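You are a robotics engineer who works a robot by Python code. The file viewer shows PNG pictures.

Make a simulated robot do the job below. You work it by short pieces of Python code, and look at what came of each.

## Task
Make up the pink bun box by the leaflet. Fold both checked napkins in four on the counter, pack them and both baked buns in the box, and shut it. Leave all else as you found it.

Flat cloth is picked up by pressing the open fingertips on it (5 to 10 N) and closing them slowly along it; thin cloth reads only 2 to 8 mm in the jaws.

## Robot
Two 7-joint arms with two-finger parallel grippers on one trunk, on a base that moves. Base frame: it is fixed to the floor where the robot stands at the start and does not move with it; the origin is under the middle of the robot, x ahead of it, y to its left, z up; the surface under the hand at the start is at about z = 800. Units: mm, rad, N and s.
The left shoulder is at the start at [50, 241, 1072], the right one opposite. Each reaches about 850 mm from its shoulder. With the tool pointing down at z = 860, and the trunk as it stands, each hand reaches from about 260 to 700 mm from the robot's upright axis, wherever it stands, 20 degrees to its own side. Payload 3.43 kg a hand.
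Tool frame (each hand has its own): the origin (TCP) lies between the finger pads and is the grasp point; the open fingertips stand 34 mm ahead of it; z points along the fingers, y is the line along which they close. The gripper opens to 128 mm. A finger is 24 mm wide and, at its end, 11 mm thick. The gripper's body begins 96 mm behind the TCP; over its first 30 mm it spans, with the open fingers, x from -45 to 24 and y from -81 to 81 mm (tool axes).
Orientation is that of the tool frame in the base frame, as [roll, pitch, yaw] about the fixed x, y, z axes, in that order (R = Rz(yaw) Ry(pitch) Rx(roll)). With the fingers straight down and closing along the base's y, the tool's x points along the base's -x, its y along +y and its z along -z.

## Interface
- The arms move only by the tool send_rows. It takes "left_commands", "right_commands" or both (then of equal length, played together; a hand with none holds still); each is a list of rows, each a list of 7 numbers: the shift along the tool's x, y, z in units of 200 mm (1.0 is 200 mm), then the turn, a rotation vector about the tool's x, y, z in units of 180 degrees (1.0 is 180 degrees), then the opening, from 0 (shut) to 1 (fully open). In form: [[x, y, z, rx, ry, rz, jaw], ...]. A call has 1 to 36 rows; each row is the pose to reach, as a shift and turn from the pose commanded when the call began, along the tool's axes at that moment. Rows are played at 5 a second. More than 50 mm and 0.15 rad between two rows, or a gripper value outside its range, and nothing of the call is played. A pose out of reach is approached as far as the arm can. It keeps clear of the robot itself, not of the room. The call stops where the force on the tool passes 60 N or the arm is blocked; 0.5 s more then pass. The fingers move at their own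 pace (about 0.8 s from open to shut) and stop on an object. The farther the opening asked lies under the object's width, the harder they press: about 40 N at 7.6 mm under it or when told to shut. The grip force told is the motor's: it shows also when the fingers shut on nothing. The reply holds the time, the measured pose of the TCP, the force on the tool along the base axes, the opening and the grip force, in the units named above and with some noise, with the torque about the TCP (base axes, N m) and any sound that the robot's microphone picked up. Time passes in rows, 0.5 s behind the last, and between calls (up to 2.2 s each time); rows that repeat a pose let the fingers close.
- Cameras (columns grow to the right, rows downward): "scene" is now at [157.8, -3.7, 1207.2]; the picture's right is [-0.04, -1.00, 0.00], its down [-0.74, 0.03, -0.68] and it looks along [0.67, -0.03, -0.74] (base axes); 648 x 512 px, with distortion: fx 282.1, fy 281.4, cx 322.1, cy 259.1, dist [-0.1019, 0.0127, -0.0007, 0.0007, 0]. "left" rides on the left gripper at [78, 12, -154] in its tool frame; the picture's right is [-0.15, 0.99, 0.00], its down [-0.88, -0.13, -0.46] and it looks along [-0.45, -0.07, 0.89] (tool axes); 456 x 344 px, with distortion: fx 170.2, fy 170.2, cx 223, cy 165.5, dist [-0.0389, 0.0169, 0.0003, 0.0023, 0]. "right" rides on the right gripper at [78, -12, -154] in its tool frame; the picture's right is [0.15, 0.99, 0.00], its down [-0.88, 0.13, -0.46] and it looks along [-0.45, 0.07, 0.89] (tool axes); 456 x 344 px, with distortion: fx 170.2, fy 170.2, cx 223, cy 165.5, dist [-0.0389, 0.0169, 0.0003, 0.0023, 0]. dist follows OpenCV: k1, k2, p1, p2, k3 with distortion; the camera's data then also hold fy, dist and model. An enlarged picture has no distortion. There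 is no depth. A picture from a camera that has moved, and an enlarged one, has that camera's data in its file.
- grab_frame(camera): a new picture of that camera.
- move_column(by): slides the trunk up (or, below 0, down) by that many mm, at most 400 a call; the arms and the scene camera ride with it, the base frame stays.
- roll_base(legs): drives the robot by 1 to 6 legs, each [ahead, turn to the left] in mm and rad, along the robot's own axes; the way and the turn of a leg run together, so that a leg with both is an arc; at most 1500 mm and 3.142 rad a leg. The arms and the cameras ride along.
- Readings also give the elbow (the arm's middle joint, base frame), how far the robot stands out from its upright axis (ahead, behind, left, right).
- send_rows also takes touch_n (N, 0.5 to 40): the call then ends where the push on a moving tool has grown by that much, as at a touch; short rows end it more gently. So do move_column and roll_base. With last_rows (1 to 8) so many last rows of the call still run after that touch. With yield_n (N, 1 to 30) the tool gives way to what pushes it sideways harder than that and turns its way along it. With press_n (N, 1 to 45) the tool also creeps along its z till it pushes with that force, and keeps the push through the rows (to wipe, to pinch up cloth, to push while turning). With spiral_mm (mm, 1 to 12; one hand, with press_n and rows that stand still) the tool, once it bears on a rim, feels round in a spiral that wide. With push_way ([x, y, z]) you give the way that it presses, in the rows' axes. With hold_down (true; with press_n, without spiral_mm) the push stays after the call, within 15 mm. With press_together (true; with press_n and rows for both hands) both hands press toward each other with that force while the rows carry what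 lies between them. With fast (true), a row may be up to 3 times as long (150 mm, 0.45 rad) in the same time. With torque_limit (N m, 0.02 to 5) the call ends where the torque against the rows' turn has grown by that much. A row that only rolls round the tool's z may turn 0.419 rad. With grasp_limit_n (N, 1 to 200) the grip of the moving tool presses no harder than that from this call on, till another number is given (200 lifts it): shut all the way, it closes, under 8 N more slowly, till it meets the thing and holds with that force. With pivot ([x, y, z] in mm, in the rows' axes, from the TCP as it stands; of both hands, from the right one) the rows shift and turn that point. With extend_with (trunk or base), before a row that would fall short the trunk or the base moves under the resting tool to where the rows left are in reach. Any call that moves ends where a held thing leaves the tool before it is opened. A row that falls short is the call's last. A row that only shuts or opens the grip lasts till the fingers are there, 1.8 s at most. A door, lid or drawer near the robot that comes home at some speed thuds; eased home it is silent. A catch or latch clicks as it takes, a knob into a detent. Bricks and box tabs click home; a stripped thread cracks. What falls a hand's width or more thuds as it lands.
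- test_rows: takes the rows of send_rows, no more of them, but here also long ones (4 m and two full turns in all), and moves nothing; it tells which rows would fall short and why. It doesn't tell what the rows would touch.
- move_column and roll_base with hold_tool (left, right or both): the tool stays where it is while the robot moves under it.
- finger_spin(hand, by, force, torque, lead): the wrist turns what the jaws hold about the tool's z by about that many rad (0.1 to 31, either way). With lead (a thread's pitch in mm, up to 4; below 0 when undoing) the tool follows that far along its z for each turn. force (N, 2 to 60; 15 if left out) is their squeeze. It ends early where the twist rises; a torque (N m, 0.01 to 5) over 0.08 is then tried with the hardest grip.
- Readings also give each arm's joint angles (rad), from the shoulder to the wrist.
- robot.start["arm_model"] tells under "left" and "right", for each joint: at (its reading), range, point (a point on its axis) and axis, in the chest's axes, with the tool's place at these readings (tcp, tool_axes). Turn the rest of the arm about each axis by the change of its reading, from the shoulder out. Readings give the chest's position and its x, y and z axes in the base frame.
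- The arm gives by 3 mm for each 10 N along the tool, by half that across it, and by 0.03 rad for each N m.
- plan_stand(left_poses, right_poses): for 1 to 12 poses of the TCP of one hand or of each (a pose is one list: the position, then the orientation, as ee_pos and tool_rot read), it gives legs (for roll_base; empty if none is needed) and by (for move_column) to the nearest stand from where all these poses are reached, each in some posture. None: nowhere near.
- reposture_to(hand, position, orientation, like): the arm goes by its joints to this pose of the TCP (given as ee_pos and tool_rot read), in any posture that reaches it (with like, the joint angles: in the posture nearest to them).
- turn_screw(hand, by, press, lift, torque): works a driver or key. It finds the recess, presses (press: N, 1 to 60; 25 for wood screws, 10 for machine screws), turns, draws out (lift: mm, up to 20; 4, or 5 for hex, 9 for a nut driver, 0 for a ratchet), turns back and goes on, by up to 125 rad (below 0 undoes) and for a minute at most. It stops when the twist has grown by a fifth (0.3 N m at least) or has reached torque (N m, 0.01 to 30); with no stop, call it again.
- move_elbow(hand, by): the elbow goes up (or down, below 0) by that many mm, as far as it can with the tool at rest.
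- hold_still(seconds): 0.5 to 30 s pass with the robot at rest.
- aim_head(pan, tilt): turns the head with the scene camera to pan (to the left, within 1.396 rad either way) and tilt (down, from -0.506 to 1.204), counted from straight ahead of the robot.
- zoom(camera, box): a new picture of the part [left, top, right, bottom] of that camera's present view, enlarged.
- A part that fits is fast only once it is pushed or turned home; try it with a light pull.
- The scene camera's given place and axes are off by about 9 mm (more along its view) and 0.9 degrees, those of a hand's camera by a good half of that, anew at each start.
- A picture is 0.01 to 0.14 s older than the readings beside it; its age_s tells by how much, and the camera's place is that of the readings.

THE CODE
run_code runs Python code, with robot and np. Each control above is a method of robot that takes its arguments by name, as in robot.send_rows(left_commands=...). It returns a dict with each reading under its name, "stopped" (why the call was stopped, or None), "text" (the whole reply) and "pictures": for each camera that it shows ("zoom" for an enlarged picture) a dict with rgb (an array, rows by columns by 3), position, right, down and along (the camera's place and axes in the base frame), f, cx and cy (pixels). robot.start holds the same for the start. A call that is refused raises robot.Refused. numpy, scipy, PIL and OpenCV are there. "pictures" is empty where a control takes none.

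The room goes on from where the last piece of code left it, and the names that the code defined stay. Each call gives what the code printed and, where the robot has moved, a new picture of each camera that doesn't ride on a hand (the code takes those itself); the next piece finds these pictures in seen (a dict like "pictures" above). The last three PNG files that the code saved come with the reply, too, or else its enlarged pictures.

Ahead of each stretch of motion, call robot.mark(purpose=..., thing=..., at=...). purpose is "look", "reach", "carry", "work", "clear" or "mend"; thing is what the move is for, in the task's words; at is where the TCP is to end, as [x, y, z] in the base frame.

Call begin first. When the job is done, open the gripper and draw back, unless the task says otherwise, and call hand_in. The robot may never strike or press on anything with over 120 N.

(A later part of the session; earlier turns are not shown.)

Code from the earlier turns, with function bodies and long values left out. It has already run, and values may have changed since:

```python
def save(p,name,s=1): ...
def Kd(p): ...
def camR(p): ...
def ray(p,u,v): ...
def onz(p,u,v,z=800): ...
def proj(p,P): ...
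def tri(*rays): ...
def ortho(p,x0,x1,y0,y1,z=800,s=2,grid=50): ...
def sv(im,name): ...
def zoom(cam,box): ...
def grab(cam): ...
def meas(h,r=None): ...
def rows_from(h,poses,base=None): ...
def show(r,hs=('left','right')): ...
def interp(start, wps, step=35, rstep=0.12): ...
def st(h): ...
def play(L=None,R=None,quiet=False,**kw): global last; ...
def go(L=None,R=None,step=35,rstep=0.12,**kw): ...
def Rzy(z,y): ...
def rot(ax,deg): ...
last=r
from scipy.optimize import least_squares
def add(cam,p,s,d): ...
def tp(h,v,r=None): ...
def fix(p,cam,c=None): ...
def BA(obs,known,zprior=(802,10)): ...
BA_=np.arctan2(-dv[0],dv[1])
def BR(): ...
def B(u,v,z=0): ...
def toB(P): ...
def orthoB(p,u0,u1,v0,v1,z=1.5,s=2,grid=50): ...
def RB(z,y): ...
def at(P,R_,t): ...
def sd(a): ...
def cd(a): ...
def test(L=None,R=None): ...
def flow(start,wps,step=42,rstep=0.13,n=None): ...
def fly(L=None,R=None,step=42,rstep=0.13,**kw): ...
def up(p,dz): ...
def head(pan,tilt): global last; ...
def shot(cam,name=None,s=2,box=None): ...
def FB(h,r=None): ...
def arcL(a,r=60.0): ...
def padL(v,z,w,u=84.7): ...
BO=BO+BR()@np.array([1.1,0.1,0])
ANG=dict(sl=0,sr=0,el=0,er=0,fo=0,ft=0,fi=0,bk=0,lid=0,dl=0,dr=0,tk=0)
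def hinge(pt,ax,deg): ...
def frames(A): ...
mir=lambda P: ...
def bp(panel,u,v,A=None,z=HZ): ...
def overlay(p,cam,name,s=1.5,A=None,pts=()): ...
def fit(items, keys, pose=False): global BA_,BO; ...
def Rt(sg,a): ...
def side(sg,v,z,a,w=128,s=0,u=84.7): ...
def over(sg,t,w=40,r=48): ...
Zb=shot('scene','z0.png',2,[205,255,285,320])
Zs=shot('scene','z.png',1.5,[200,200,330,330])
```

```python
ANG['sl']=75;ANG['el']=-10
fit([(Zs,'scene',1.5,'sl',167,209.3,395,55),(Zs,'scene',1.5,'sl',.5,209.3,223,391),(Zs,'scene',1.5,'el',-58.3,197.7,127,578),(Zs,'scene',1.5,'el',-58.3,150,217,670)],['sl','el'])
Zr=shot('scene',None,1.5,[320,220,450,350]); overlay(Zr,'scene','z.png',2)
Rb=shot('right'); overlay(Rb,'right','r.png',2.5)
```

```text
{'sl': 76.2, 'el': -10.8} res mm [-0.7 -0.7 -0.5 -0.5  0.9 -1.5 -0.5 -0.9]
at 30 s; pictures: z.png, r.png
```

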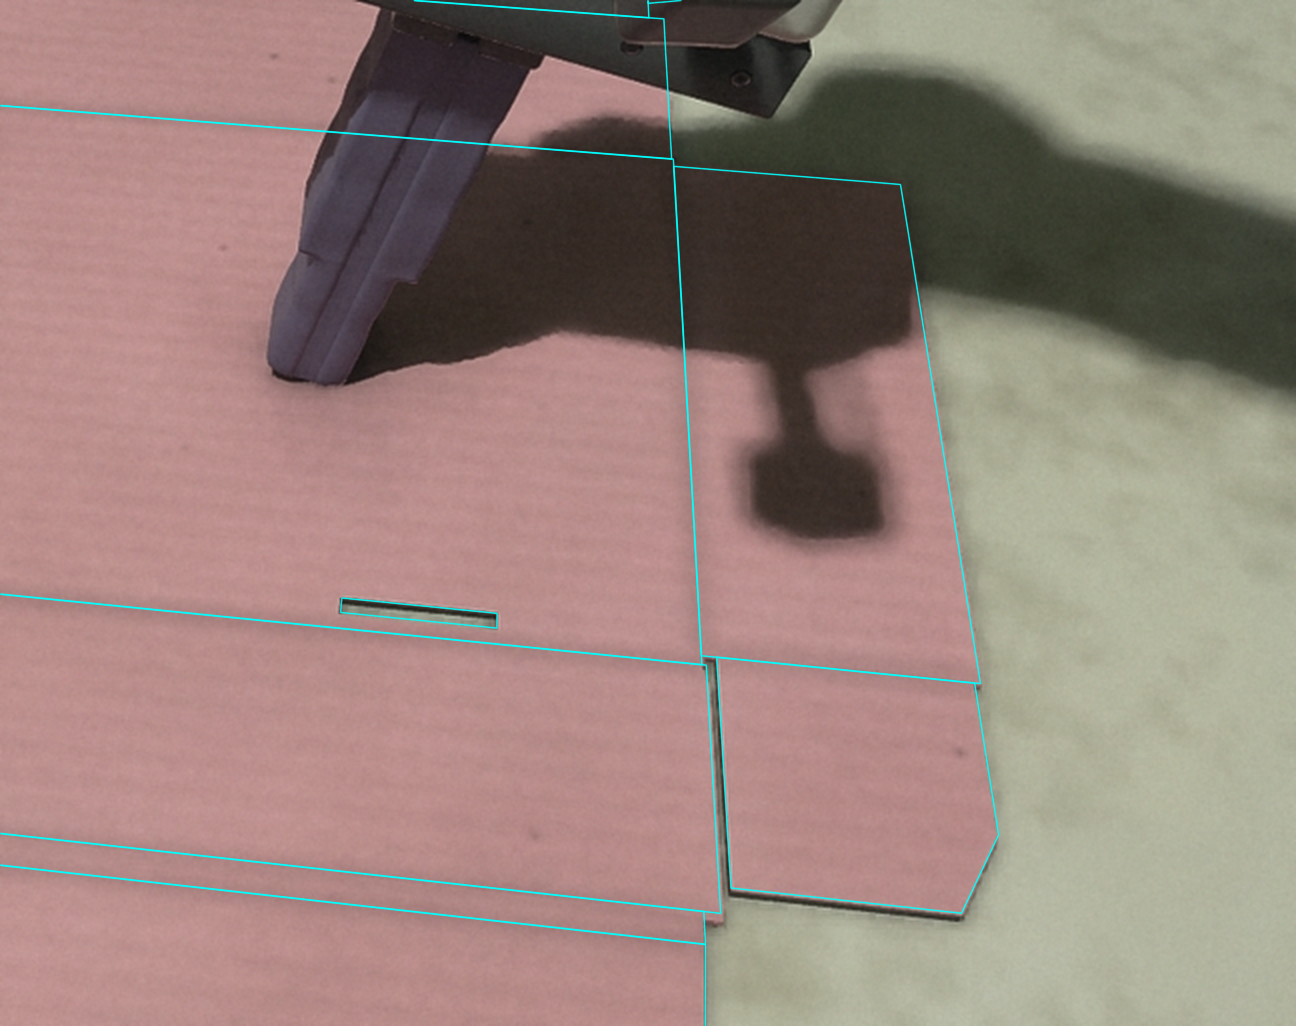

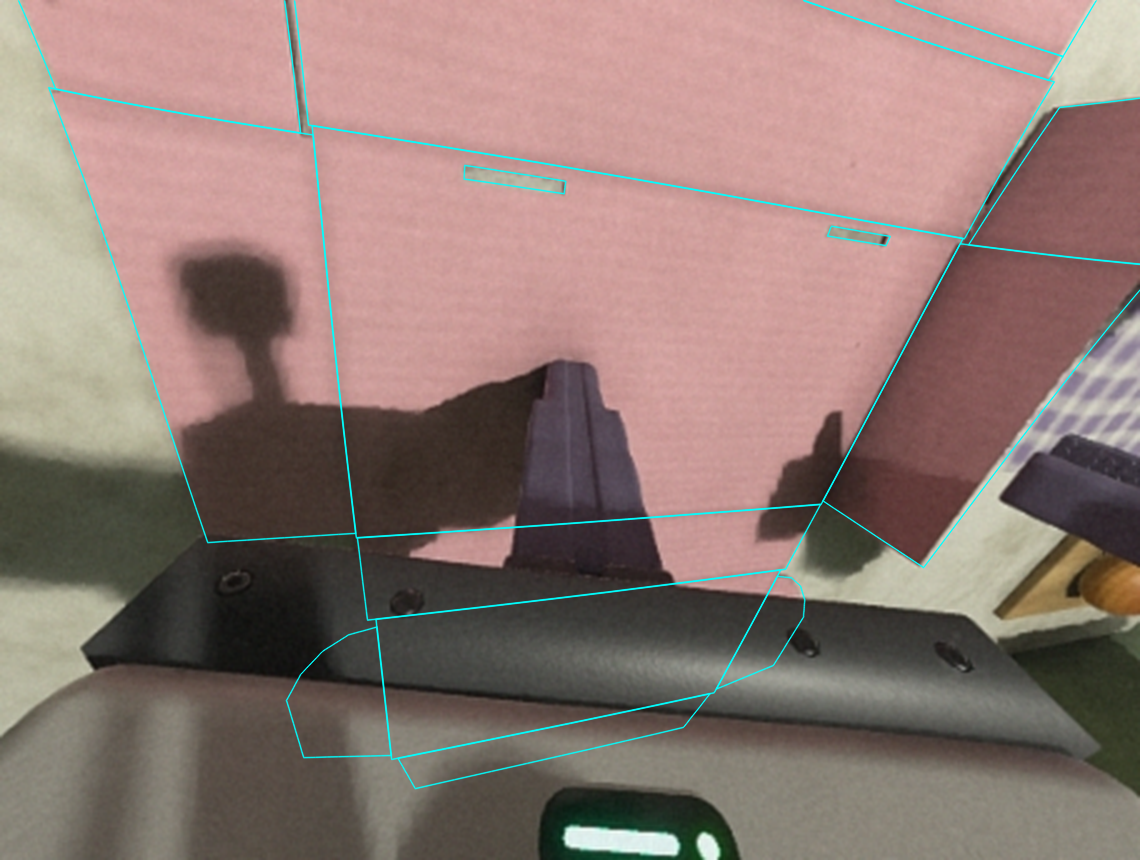

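```python
robot.mark(purpose='reach',thing='right side wall of the box',at=list(side(-1,213,0.5,1.8)[0]))
r=fly(L=[side(1,125,76,15,10),side(1,70,35,15,0),side(1,50,8,15,0)],R=[side(-1,85,22,12,30),side(-1,190,22,3,128),side(-1,213.5,5,1.8)],step=35)
robot.mark(purpose='work',thing='hold the box base down',at=list(side(1,50,4,15,0)[0]))
r=play(L=[side(1,50,6.5,15,0)]*3,press_n=12,hold_down=True)
robot.mark(purpose='reach',thing='right side wall of the box',at=list(side(-1,213,0.5,1.8)[0]))
r=play(R=[side(-1,213,z,1.8) for z in(2.5,1,0,-1,-2,-3,-4)],touch_n=5)
for t in([12,-64,34],[-12,-64,34],[0,-75,34],[0,64,34]): print(t,toB(tp('right',t)))
print(FB('left'),FB('right'))
```

```text
t 31.8 stopped: None
  left [554.5  40.6 838.5] [-164.3   -0.1  170.1] F [-0.2, 1.3, 3.2] T [-0.14, 0.13, 0.03] w 0.0 g 31.2 q [1.5, 0.3, -1.47, 1.14, -1.45, 1.45, -2.48] el [352.0, 313.0, 1054.0]
  right [ 519.5 -160.1  838.7] [178.4   0.3 170.4] F [2.3, 6.0, 6.9] T [-0.76, 0.58, -0.03] w 127.4 g 0.1 q [1.78, 0.55, -1.88, 1.5, -1.37, 1.36, -2.07] el [320.0, -387.0, 1125.0]
  > left joints allow a turn about the tool's z of: [0.524, -5.585]
  > right joints allow a turn about the tool's z of: [5.236, -0.873]
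  [resync left err 2.6 mm 0.012 rad]
t 32.5 stopped: None
  left [554.   40.5 837.6] [-164.3    0.1  170.1] F [-0.5, 3.6, 10.0] T [-0.05, 0.19, -0.04] w 0.0 g 30.7 q [1.49, 0.3, -1.47, 1.15, -1.46, 1.44, -2.48] el [351.0, 313.0, 1053.0]
  > left joints allow a turn about the tool's z of: [0.524, -5.585]
  [resync right err 7.0 mm 0.007 rad]
t 33.6 stopped: stopped in row 3 (right hand): the force on the tool changed by as much as was asked; the commanded pose now lies on the row's line, as far along as the tool got
  right [ 518.9 -161.2  838.6] [178.5   0.2 170.4] F [1.9, 3.1, 2.0] T [-0.43, 0.5, -0.13] w 127.6 g 0.1 q [1.78, 0.55, -1.88, 1.5, -1.37, 1.37, -2.07] el [320.0, -387.0, 1124.0]
  > right joints allow a turn about the tool's z of: [5.236, -0.873]
  > stopped in row 3 (right hand): the force on the tool changed by as much as was asked; the commanded pose now lies on the row's line, as far along as the tool got
[12, -64, 34] [  72.9 -211.     2.9]
[-12, -64, 34] [  96.9 -210.9    2.9]
[0, -75, 34] [  84.9 -222.     2.6]
[0, 64, 34] [ 84.4 -83.    6.3]
[-2.4  3.7 10.5] [1.3 3.4 2. ]
at 34 s; pictures: scene
```

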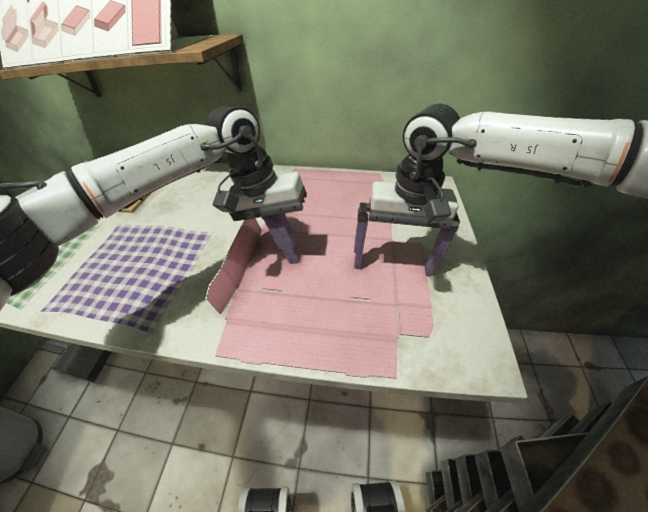

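```python
Zr=shot('scene',None,1.5,[330,220,460,350]); overlay(Zr,'scene','z.png',2)
Zl=shot('scene',None,1.5,[190,220,320,380]); overlay(Zl,'scene','z0.png',2)
Rb=shot('right'); overlay(Rb,'right','r.png',2.5)
```

```text
at 34 s; pictures: z.png, z0.png, r.png
```

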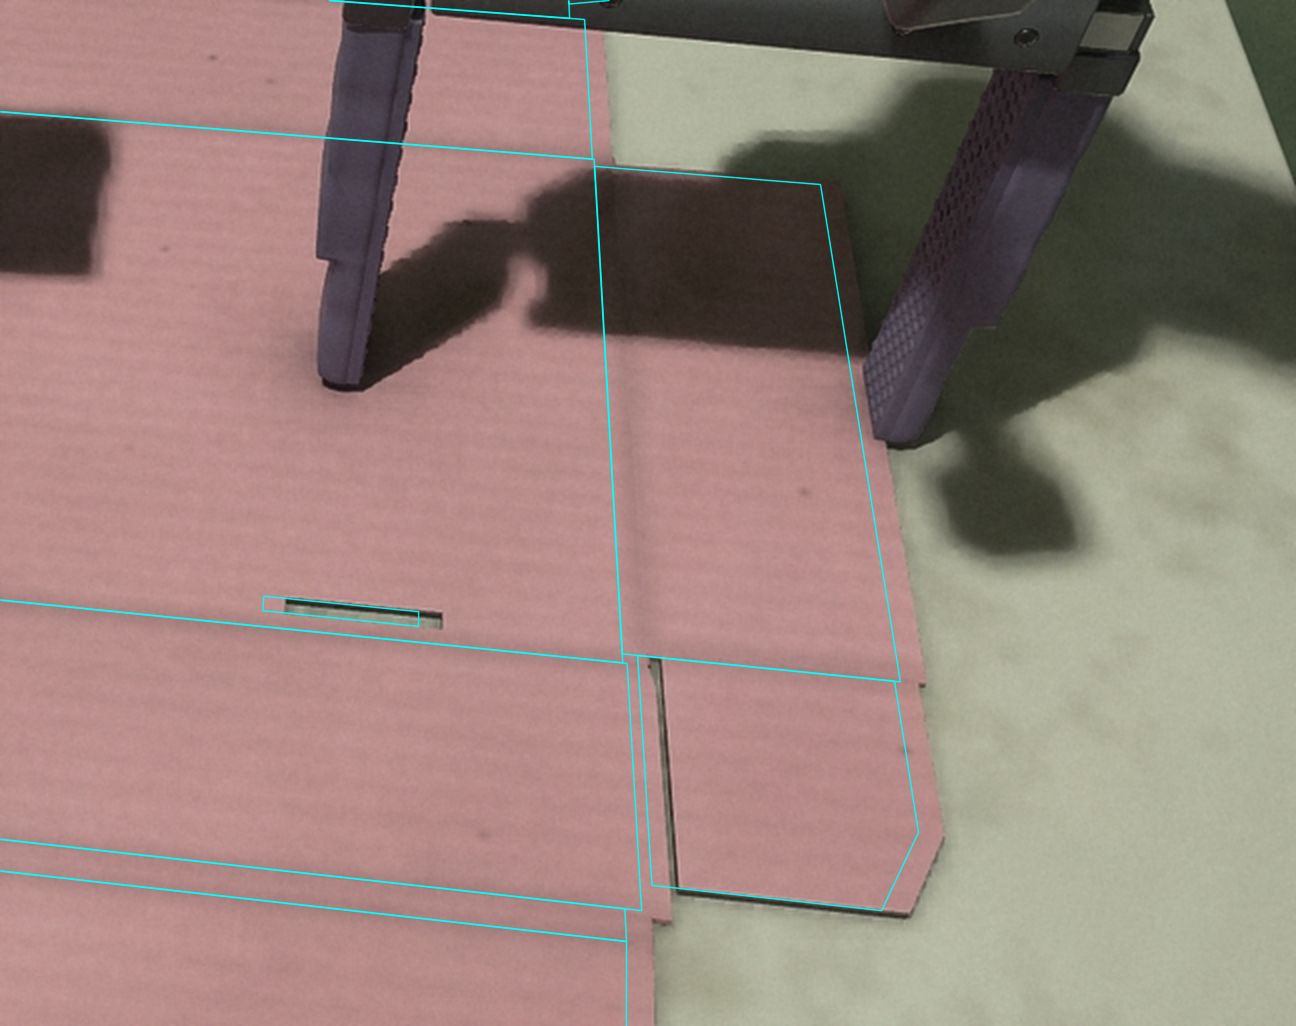

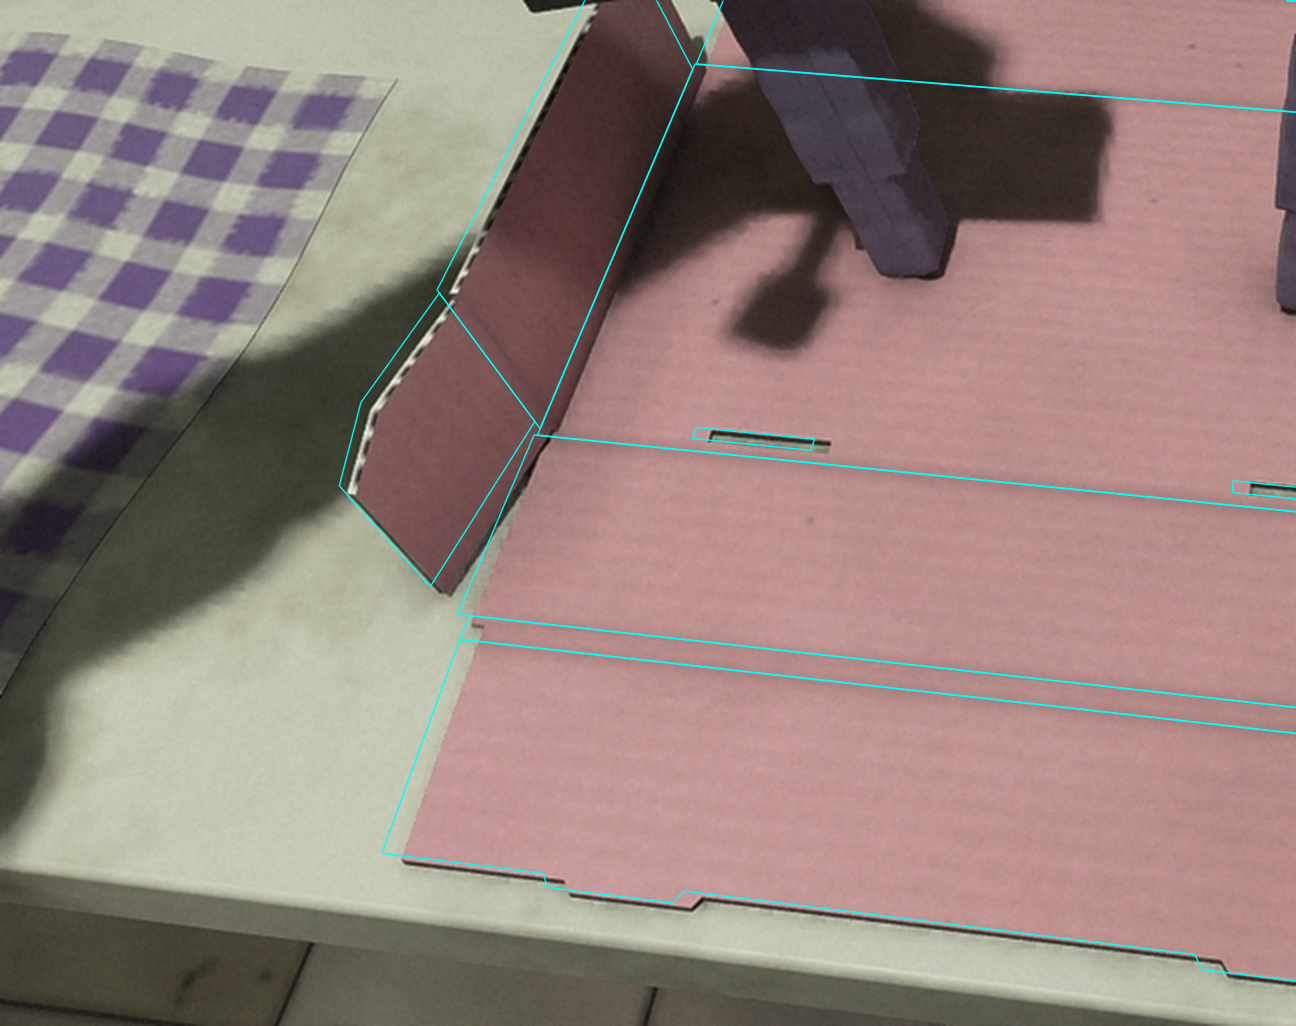

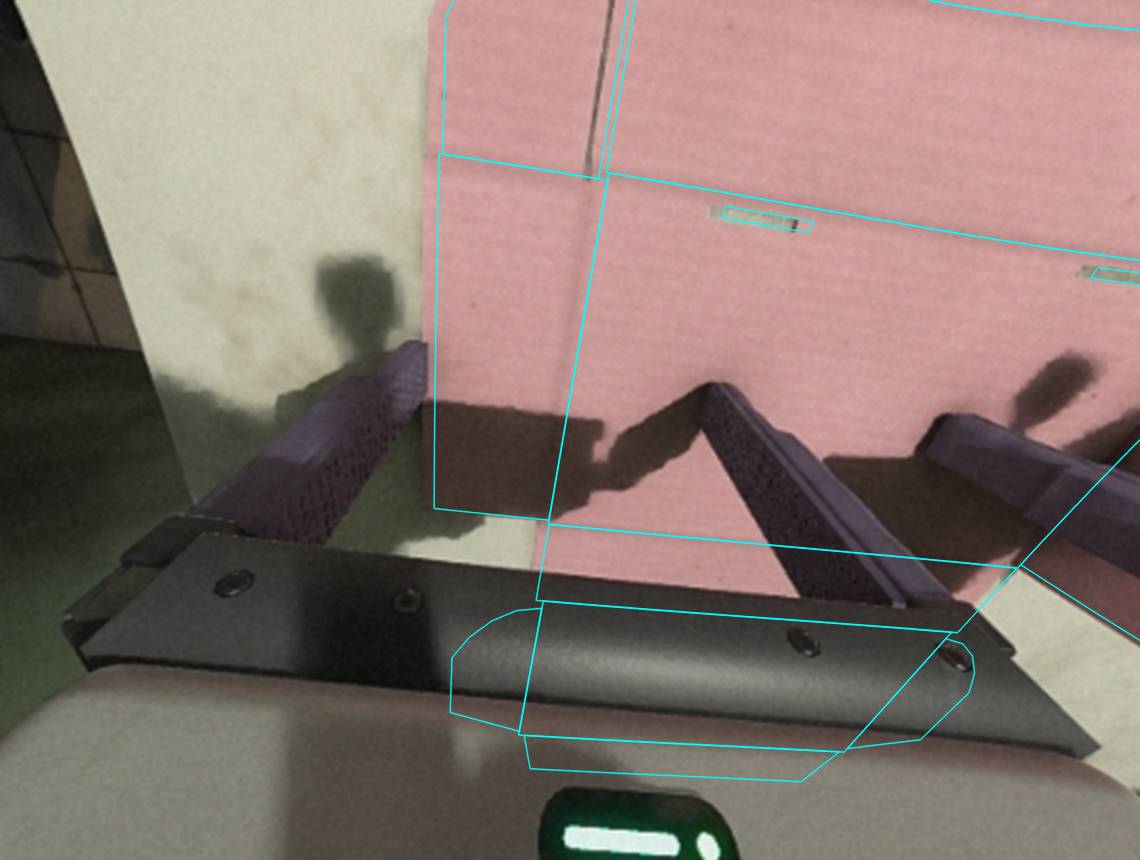

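```python
fit([(Zr,'scene',2,'base',6.7,-63,285,599),(Zr,'scene',2,'base',6.7,-99.5,442,613),(Zr,'scene',2,'sr',.5,-209.3,925,684),(Zr,'scene',2,'sr',167,-209.3,840,182),(Zl,'scene',2,'base',6.7,99.5,711,430),(Zl,'scene',2,'base',6.7,63,831,441),(Zl,'scene',2,'fi',-132.7,141,402,858)],[],pose=True)
print(toB(tp('right',[0,-64,34])))
robot.mark(purpose='mend',thing='right side wall of the box',at=list(side(-1,213,0.5,1.8)[0]))
r=play(R=[side(-1,208,6,1.8),side(-1,212,6,1.8),side(-1,213.5,3.5,1.8)])
r=play(R=[side(-1,213.5,z,1.8) for z in(1.5,0,-1,-2,-3,-4)],touch_n=5)
print(toB(tp('right',[0,-64,34])),FB('left'),FB('right'))
```

```text
shift [-1.2 -5.3] turn 0.13322203133038163 BO [459.7  -6.3 800. ] -9.70337919810361
{} res mm [ 0.3 -0.2 -0.2  0.1 -0.3 -0.3 -0.5  0.9  0.6 -0.   0.1  0.1  0.1 -0.1]
[  84.7 -205.8    2.9]
t 34.9 stopped: None
  right [ 518.2 -169.2  838.3] [177.8  -0.2 170.3] F [1.9, 1.7, 1.5] T [-0.3, 0.43, 0.04] w 127.8 g 0.0 q [1.77, 0.58, -1.87, 1.51, -1.37, 1.36, -2.09] el [316.0, -395.0, 1123.0]
  > right joints allow a turn about the tool's z of: [5.236, -0.873]
  [resync right err 4.7 mm 0.004 rad]
t 36.3 stopped: stopped in row 4 (right hand): the force on the tool changed by as much as was asked; the commanded pose now lies on the row's line, as far along as the tool got
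  right [ 518.9 -169.1  836.6] [178.   -0.1 170.4] F [1.9, 1.2, 1.9] T [-0.34, 0.04, -0.01] w 127.6 g 0.0 q [1.77, 0.58, -1.87, 1.5, -1.37, 1.36, -2.09] el [316.0, -394.0, 1122.0]
  > right joints allow a turn about the tool's z of: [5.236, -0.873]
  > stopped in row 4 (right hand): the force on the tool changed by as much as was asked; the commanded pose now lies on the row's line, as far along as the tool got
[  85.8 -213.3    0.4] [-2.7  3.9 11.9] [1.7 1.5 1.9]
at 36 s; pictures: scene
```

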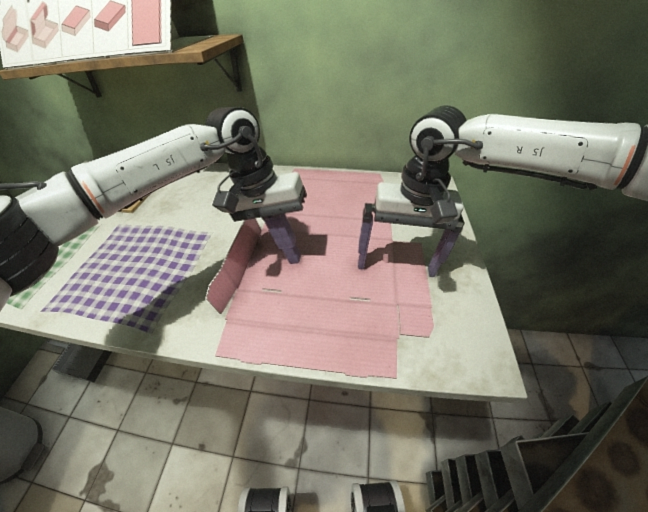

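```python
robot.mark(purpose='work',thing='fold up the right side wall',at=list(side(-1,176,30,25)[0]))
rows=[side(-1,v,0.5,1.8) for v in(210,208,206.8)]+[side(-1,146.5+60*cd(t),0.7+62.5*sd(t),1.8) for t in(2,6,12,19,27)]
rows+=[side(-1,206,20,2),side(-1,211,9,2),side(-1,212,3,2),side(-1,210,2,2),side(-1,207,2,2)]
r=play(R=rows)
print(toB(tp('right',[0,-64,34])),FB('left'),FB('right'))
Zr=shot('scene',None,1.5,[330,220,460,350]); overlay(Zr,'scene','z.png',1.5)
```

```text
t 39.1 stopped: None
  right [ 518.1 -164.5  837.8] [178.   -0.2 170.3] F [-0.2, -4.2, 1.3] T [0.06, 0.11, -0.01] w 128.0 g 1.2 q [1.76, 0.57, -1.86, 1.5, -1.38, 1.37, -2.08] el [318.0, -392.0, 1120.0]
  > right joints allow a turn about the tool's z of: [5.236, -0.873]
[  84.1 -208.9    1.6] [-2.8  4.8 12.2] [ 0.5 -4.2  1.3]
at 39 s; pictures: scene, z.png
```

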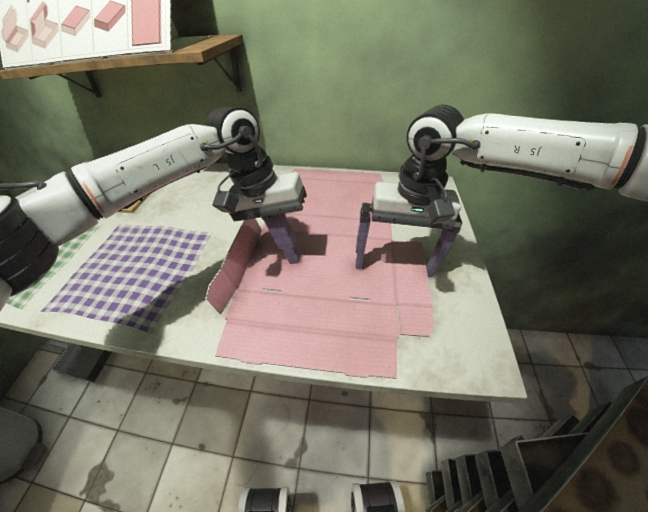

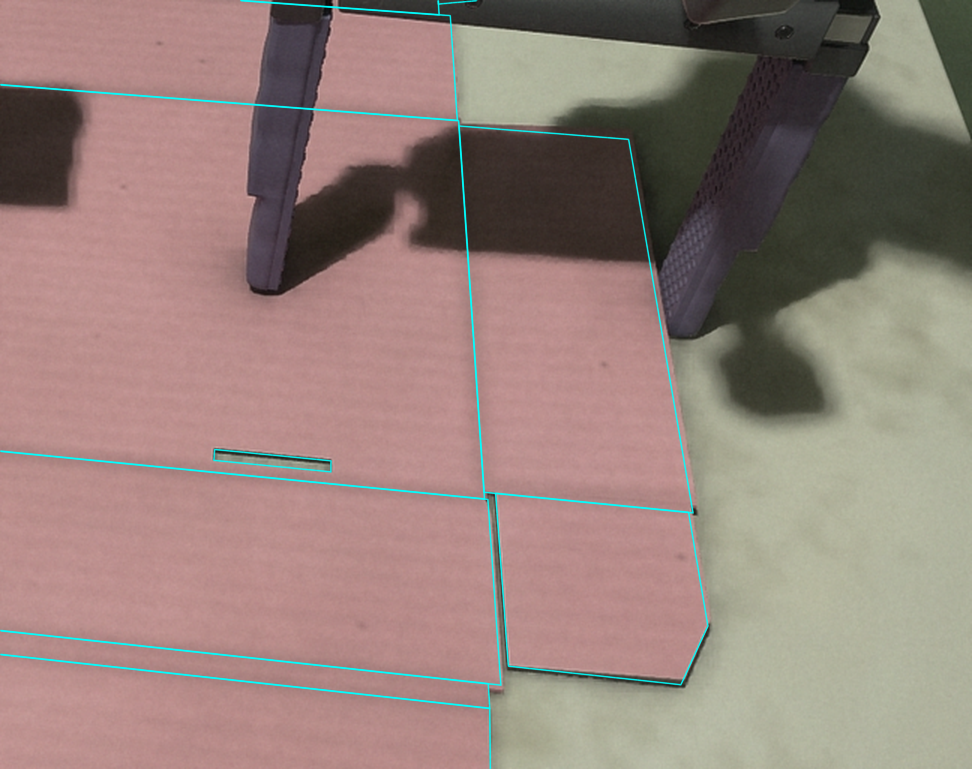

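```python
Zr=shot('scene','z.png',2,[390,235,460,345])
Rb=shot('right','r.png',2.5,[130,100,210,200])
print({k:Zr[k] for k in('f','cx','cy')})
for a in(0,2,4,6):
    print(a,[((proj(fix(Zr,'scene'),B(*bp('sr',u,-209.3,dict(sr=a))))[0]+.5)*2-.5).round() for u in(0.5,167)])
```

```text
{'f': 1271.0, 'cx': -151.7, 'cy': 111.1}
0 [array([702., 668.]), array([601.,  79.])]
2 [array([705., 662.]), array([603.,  73.])]
4 [array([708., 656.]), array([605.,  66.])]
6 [array([710., 649.]), array([606.,  59.])]
at 39 s; pictures: z.png, r.png
```

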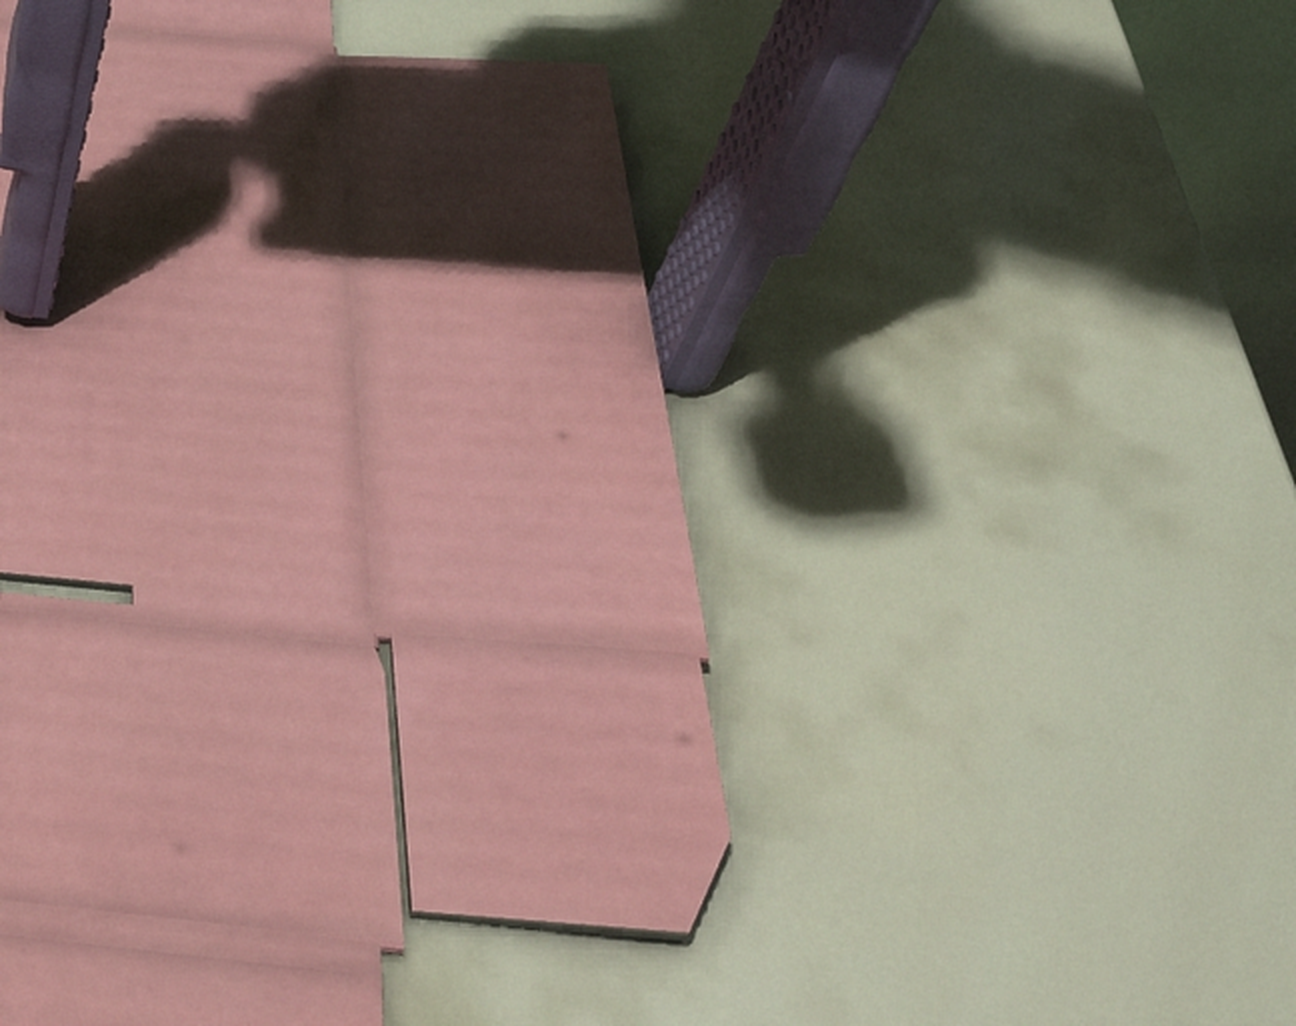

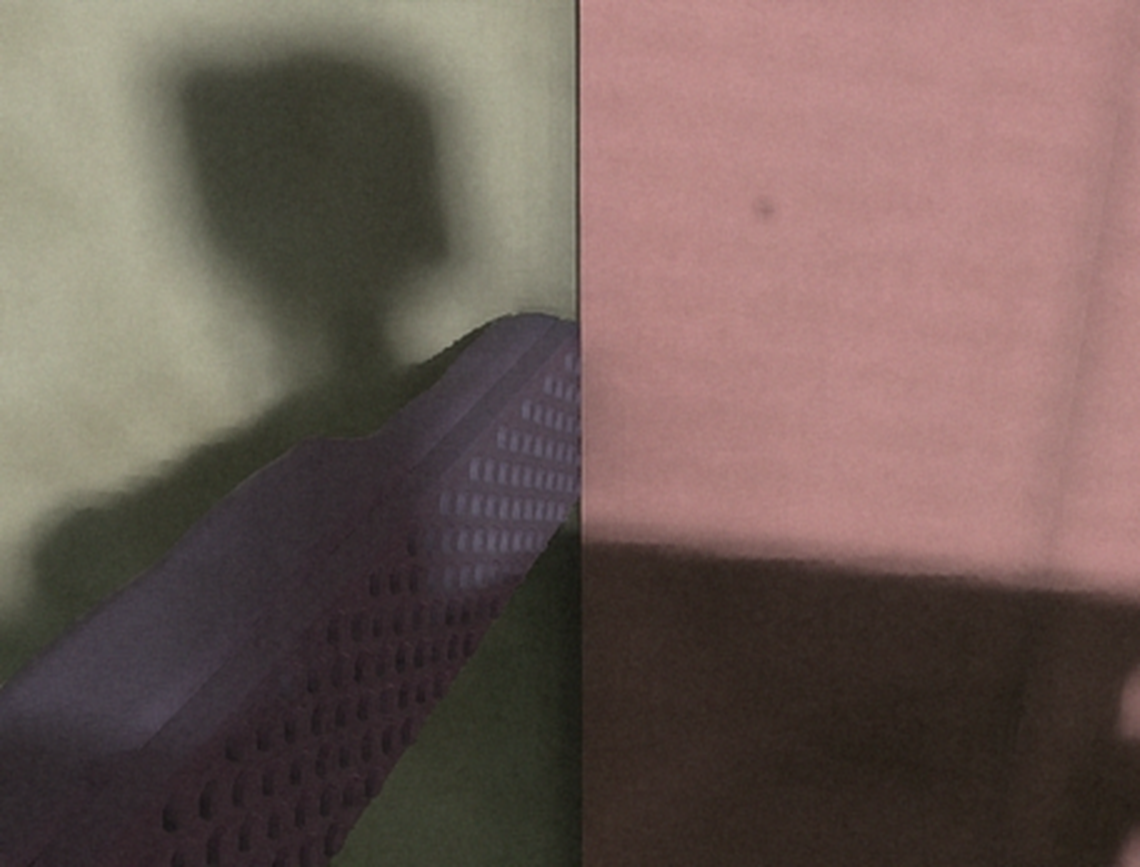

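```python
rows=[side(-1,146.5+60.6*cd(t),1+62.5*sd(t),a,s=2.5) for t,a in((7,6),(12,12),(18,18),(26,23),(35,25))]
rows+=[side(-1,188,32,25),side(-1,176,30,25)]
r=play(R=rows)
print(toB(tp('right',[0,-64,34])),FB('left'),FB('right'))
```

```text
t 40.9 stopped: None
  right [ 520.3 -154.3  887.6] [155.9  -0.1 170. ] F [0.1, -8.5, 2.4] T [-0.04, 0.03, -0.04] w 128.0 g 1.1 q [1.73, 0.79, -1.71, 1.59, -1.2, 1.2, -2.23] el [279.0, -448.0, 1109.0]
  > right joints allow a turn about the tool's z of: [5.585, -0.698]
[  84.3 -180.2   30.4] [-2.1  5.9 11. ] [ 1.5 -8.4  2.4]
at 41 s; pictures: scene
```

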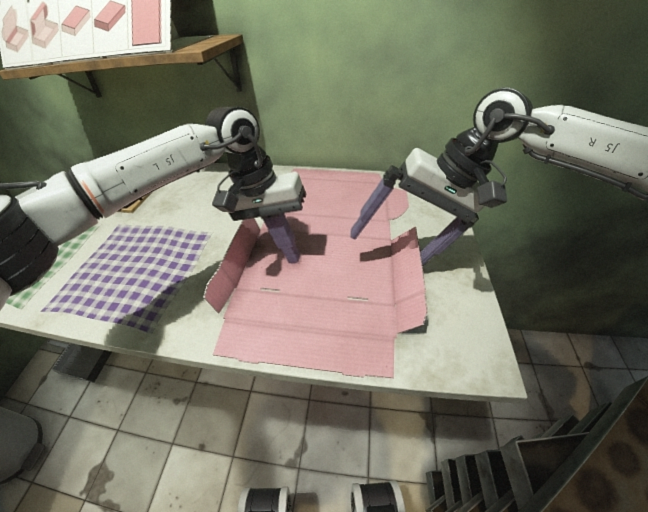

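```python
from scipy.ndimage import map_coordinates, gaussian_filter
def pink(p):
    a=gaussian_filter(p['rgb'].astype(float),(0.7,0.7,0)); return (a[...,0]-a[...,1])/(a.sum(2)+20)
def outline(names):
    E=dict(fi=[('fi',(-132.7,138),(-132.7,102),(-1,0)),('fi',(-132.7,60),(-132.7,-60),(-1,0)),('fi',(-132.7,-102),(-132.7,-138),(-1,0)),('fi',(-76,143.8),(-129,141.2),(0,1)),('fi',(-76,-143.8),(-129,-141.2),(0,-1))],
     bk=[('bk',(175,146),(230,146),(0,1)),('bk',(175,-146),(230,-146),(0,-1))],
     dl=[('dl',(302,197),(366,197),(0,1))],dr=[('dr',(302,-197),(366,-197),(0,-1))],tk=[('tk',(451.5,120),(451.5,-120),(1,0))])
    return [e for n in names for e in E[n]]
def track(pics,names,rng=9):
    global BO,BA_
    O0,A0=BO.copy(),BA_
    PK=[(fix(p,c),pink(p)) for p,c in pics]
    for it in range(3):
        D=[]
        for q,m in PK:
            for pan,a,b,n in outline(names):
                for t in np.linspace(0,1,max(4,int(np.linalg.norm(np.subtract(a,b))/6))):
                    c=np.array(a)+(np.array(b)-a)*t; ss=np.arange(-rng,rng+.01,.25)
                    W=np.array([B(c[0]+n[0]*s,c[1]+n[1]*s,2.0) for s in ss]);uv=proj(q,W)
                    if uv.min()<1 or uv[:,0].max()>m.shape[1]-2 or uv[:,1].max()>m.shape[0]-2: continue
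                    g=map_coordinates(m,[uv[:,1],uv[:,0]],order=1)
                    hi,lo=g[:6].mean(),g[-6:].mean()
                    if hi<0.06 or lo>0.015: continue
                    i=np.argmax(g<(hi+lo)/2); D.append((c[0],c[1],n[0],n[1],ss[i]))
        D=np.array(D)
        s=least_squares(lambda x:(x[0]-x[2]/200*D[:,1])*D[:,2]+(x[1]+x[2]/200*D[:,0])*D[:,3]-D[:,4],[0,0,0],loss='soft_l1',f_scale=.5)
        BO=BO+BR()@np.array([s.x[0],s.x[1],0]);BA_+=s.x[2]/200;rng=max(4,rng/2)
    print('n',len(D),'shift(u,v)',(BR().T@(BO-O0))[:2],'turn %.2f'%np.degrees(BA_-A0),'rms %.2f'%np.sqrt(np.mean(s.fun**2)),'BO',BO,'%.2f'%np.degrees(BA_))
Zq=shot('scene',box=[190,160,450,390]); track([(Zq,'scene')],['fi','bk','dr','tk'],12)
overlay(Zq,'scene','z0.png',2,dict(sr=45))
robot.mark(purpose='work',thing='crease the right side wall',at=list(over(-1,146)[0]))
r=play(R=[side(-1,168,31,25),side(-1,157,36,25,110)]+[over(-1,t,w) for t,w in((92,80),(108,55),(123,40),(136,40),(146,40))])
print(toB(tp('right',[0,-20,34])),FB('left'),FB('right'))
Za=shot('scene','z.png',1.5,[330,220,460,350])
```

```text
n 50 shift(u,v) [3.3 4.1] turn -0.31 rms 0.53 BO [463.7  -2.9 800. ] -10.02
t 42.7 stopped: None
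  right [ 528.4 -121.4  873.2] [155.    0.1 169.8] F [-0.6, -5.6, 7.6] T [-0.02, 0.05, 0.02] w 40.0 g 0.0 q [1.69, 0.71, -1.71, 1.56, -1.23, 1.15, -2.19] el [296.0, -429.0, 1102.0]
  > right joints allow a turn about the tool's z of: [5.585, -0.873]
[  84.4 -109.2   33.9] [-1.2  6.  10.5] [ 0.4 -5.6  7.6]
at 43 s; pictures: scene, z0.png, z.png
```

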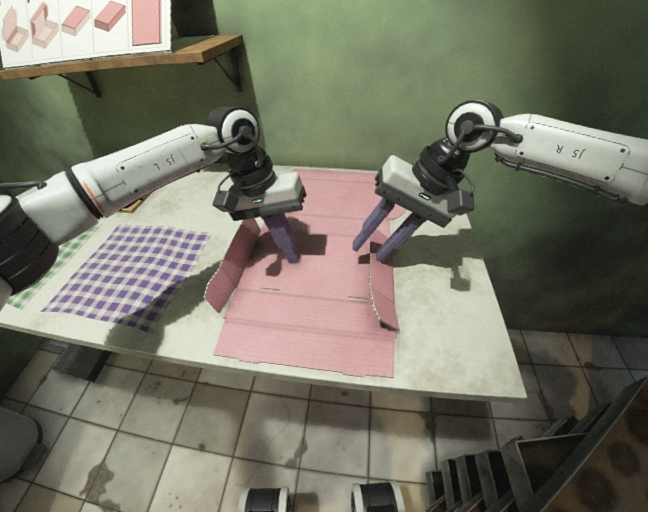

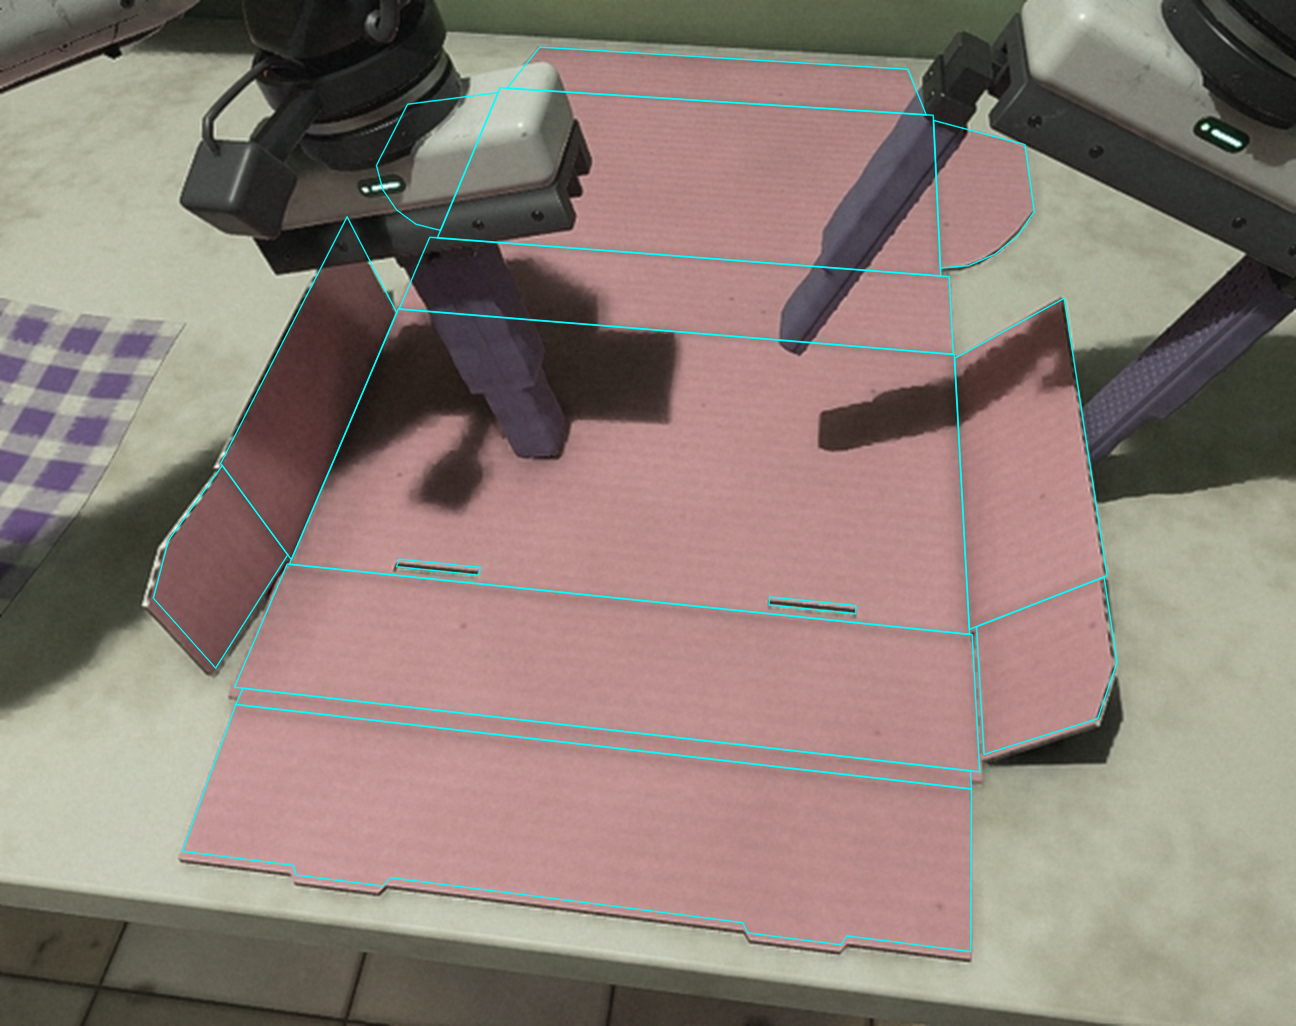

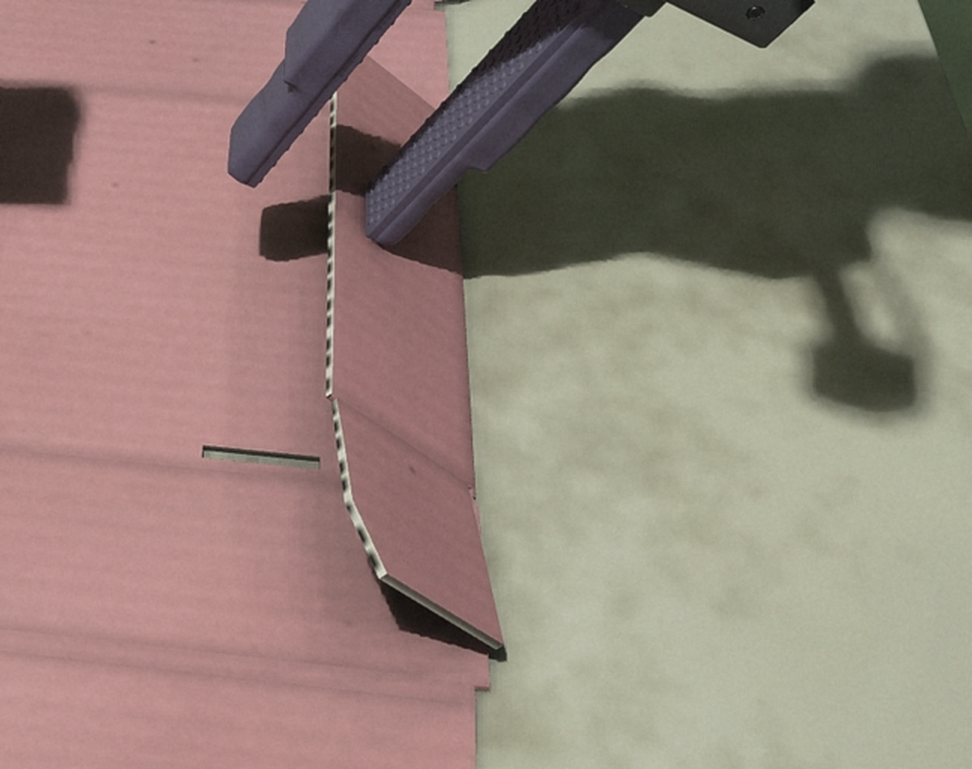

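```python
BO=BO+BR()@np.array([-1.3,0,0])
def ear(sg,uc,vp,w,z=15): 
    R_=Rt(sg,0); return (at(B(uc,sg*vp,z),R_,[0,-sg*w/2,34]),R_,w)
robot.mark(purpose='reach',thing='right ear of the box',at=list(ear(-1,-35,202,64)[0]))
a=[over(-1,132),over(-1,112),over(-1,92,50),side(-1,168,52,22,50)]
b=flow(a[-1],[side(-1,182,80,14,55,u=72),ear(-1,10,185,64,84),ear(-1,-28,203,64,55),ear(-1,-35,202,64,15)],step=30)
r=play(R=a+b)
Zs=shot('scene',box=[320,215,470,365]); overlay(Zs,'scene','z.png',2,dict(sr=73,er=-3))
```

```text
t 45.6 stopped: None
  right [ 386.6 -226.4  848.6] [179.8  -0.1 169.9] F [2.9, 1.2, 1.1] T [-0.19, 0.46, 0.08] w 64.0 g 0.0 q [1.87, 0.96, -1.89, 2.1, -1.46, 1.42, -1.86] el [237.0, -484.0, 1126.0]
  > right joints allow a turn about the tool's z of: [4.887, -1.047]
at 46 s; pictures: scene, z.png
```

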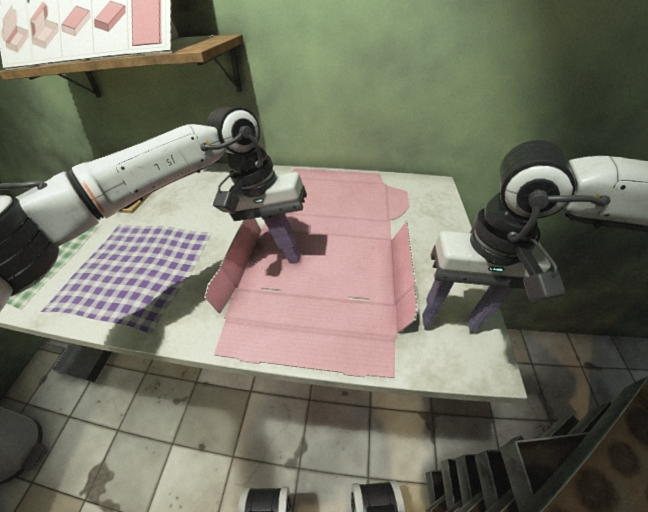

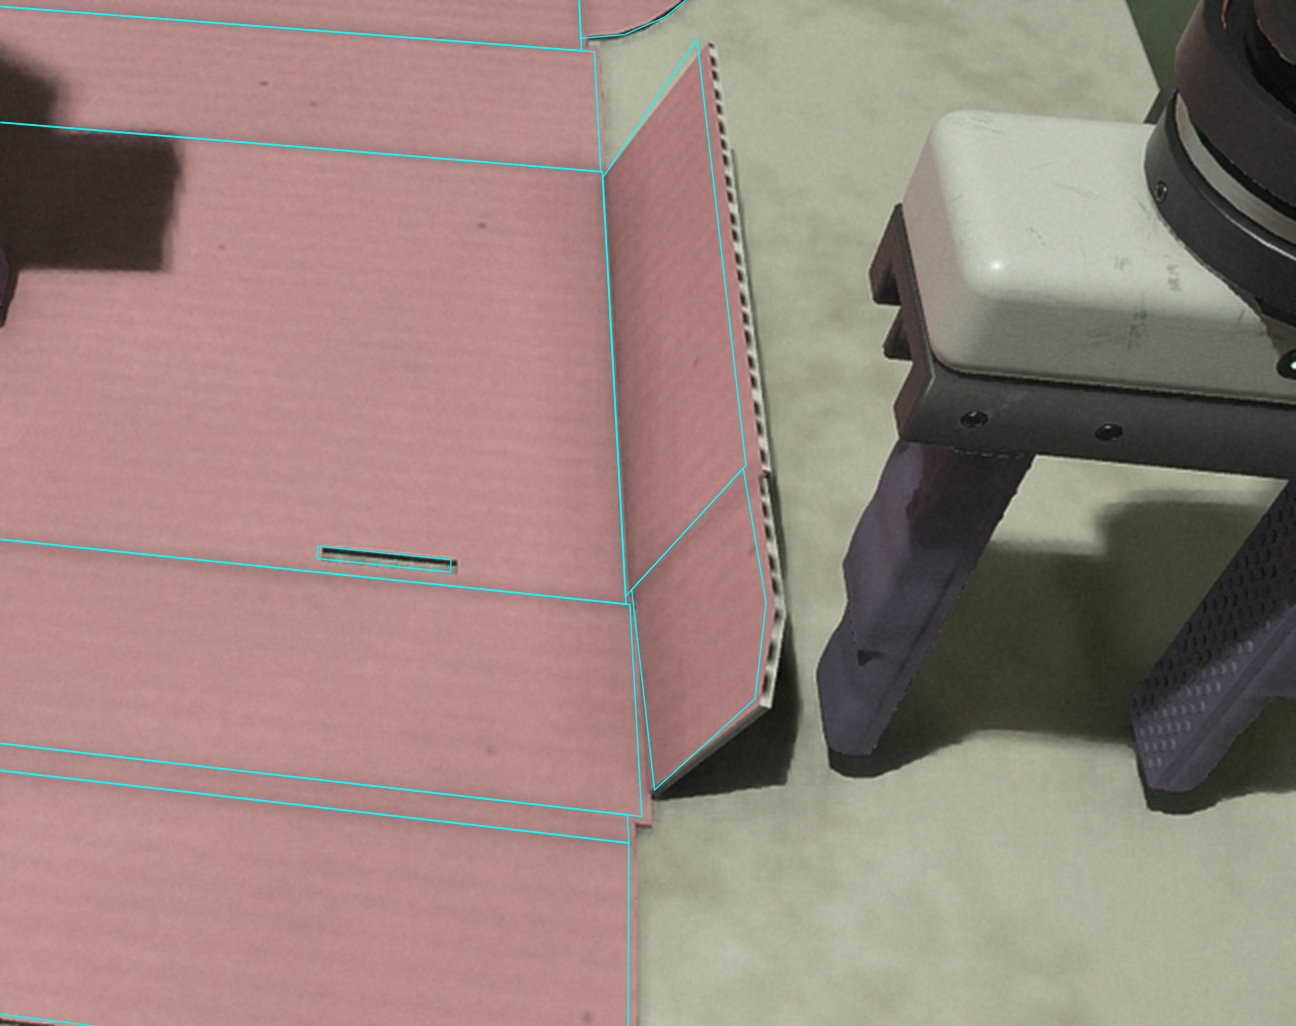

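```python
ANG.update(sr=70,er=-3); BO=BO+BR()@np.array([-0.3,-1,0])
def sweep(sg): return [ear(sg,*x) for x in((-38,186,70),(-40,168,70),(-39,150,70),(-34,134,70),(-25,120,70),(-12,112,70),(2,110,70),(16,111,70),(29,116,64))]
robot.mark(purpose='work',thing='fold in the right ear',at=list(ear(-1,29,116,64)[0]))
r=play(R=sweep(-1))
print(FB('left'),FB('right'))
Zs=shot('scene','z.png',2,box=[320,215,470,365]); Rb=shot('right','r.png',2.5)
```

```text
t 48.0 stopped: None
  right [ 463.8 -153.7  848.7] [179.6  -0.3 169.8] F [-0.9, 1.1, 2.1] T [-0.24, 0.03, 0.04] w 63.8 g 0.4 q [1.8, 0.63, -1.84, 1.74, -1.4, 1.41, -1.89] el [307.0, -407.0, 1128.0]
  > right joints allow a turn about the tool's z of: [5.061, -1.047]
[-0.1  3.8 12. ] [-1.1  0.9  2.1]
at 48 s; pictures: scene, z.png, r.png
```

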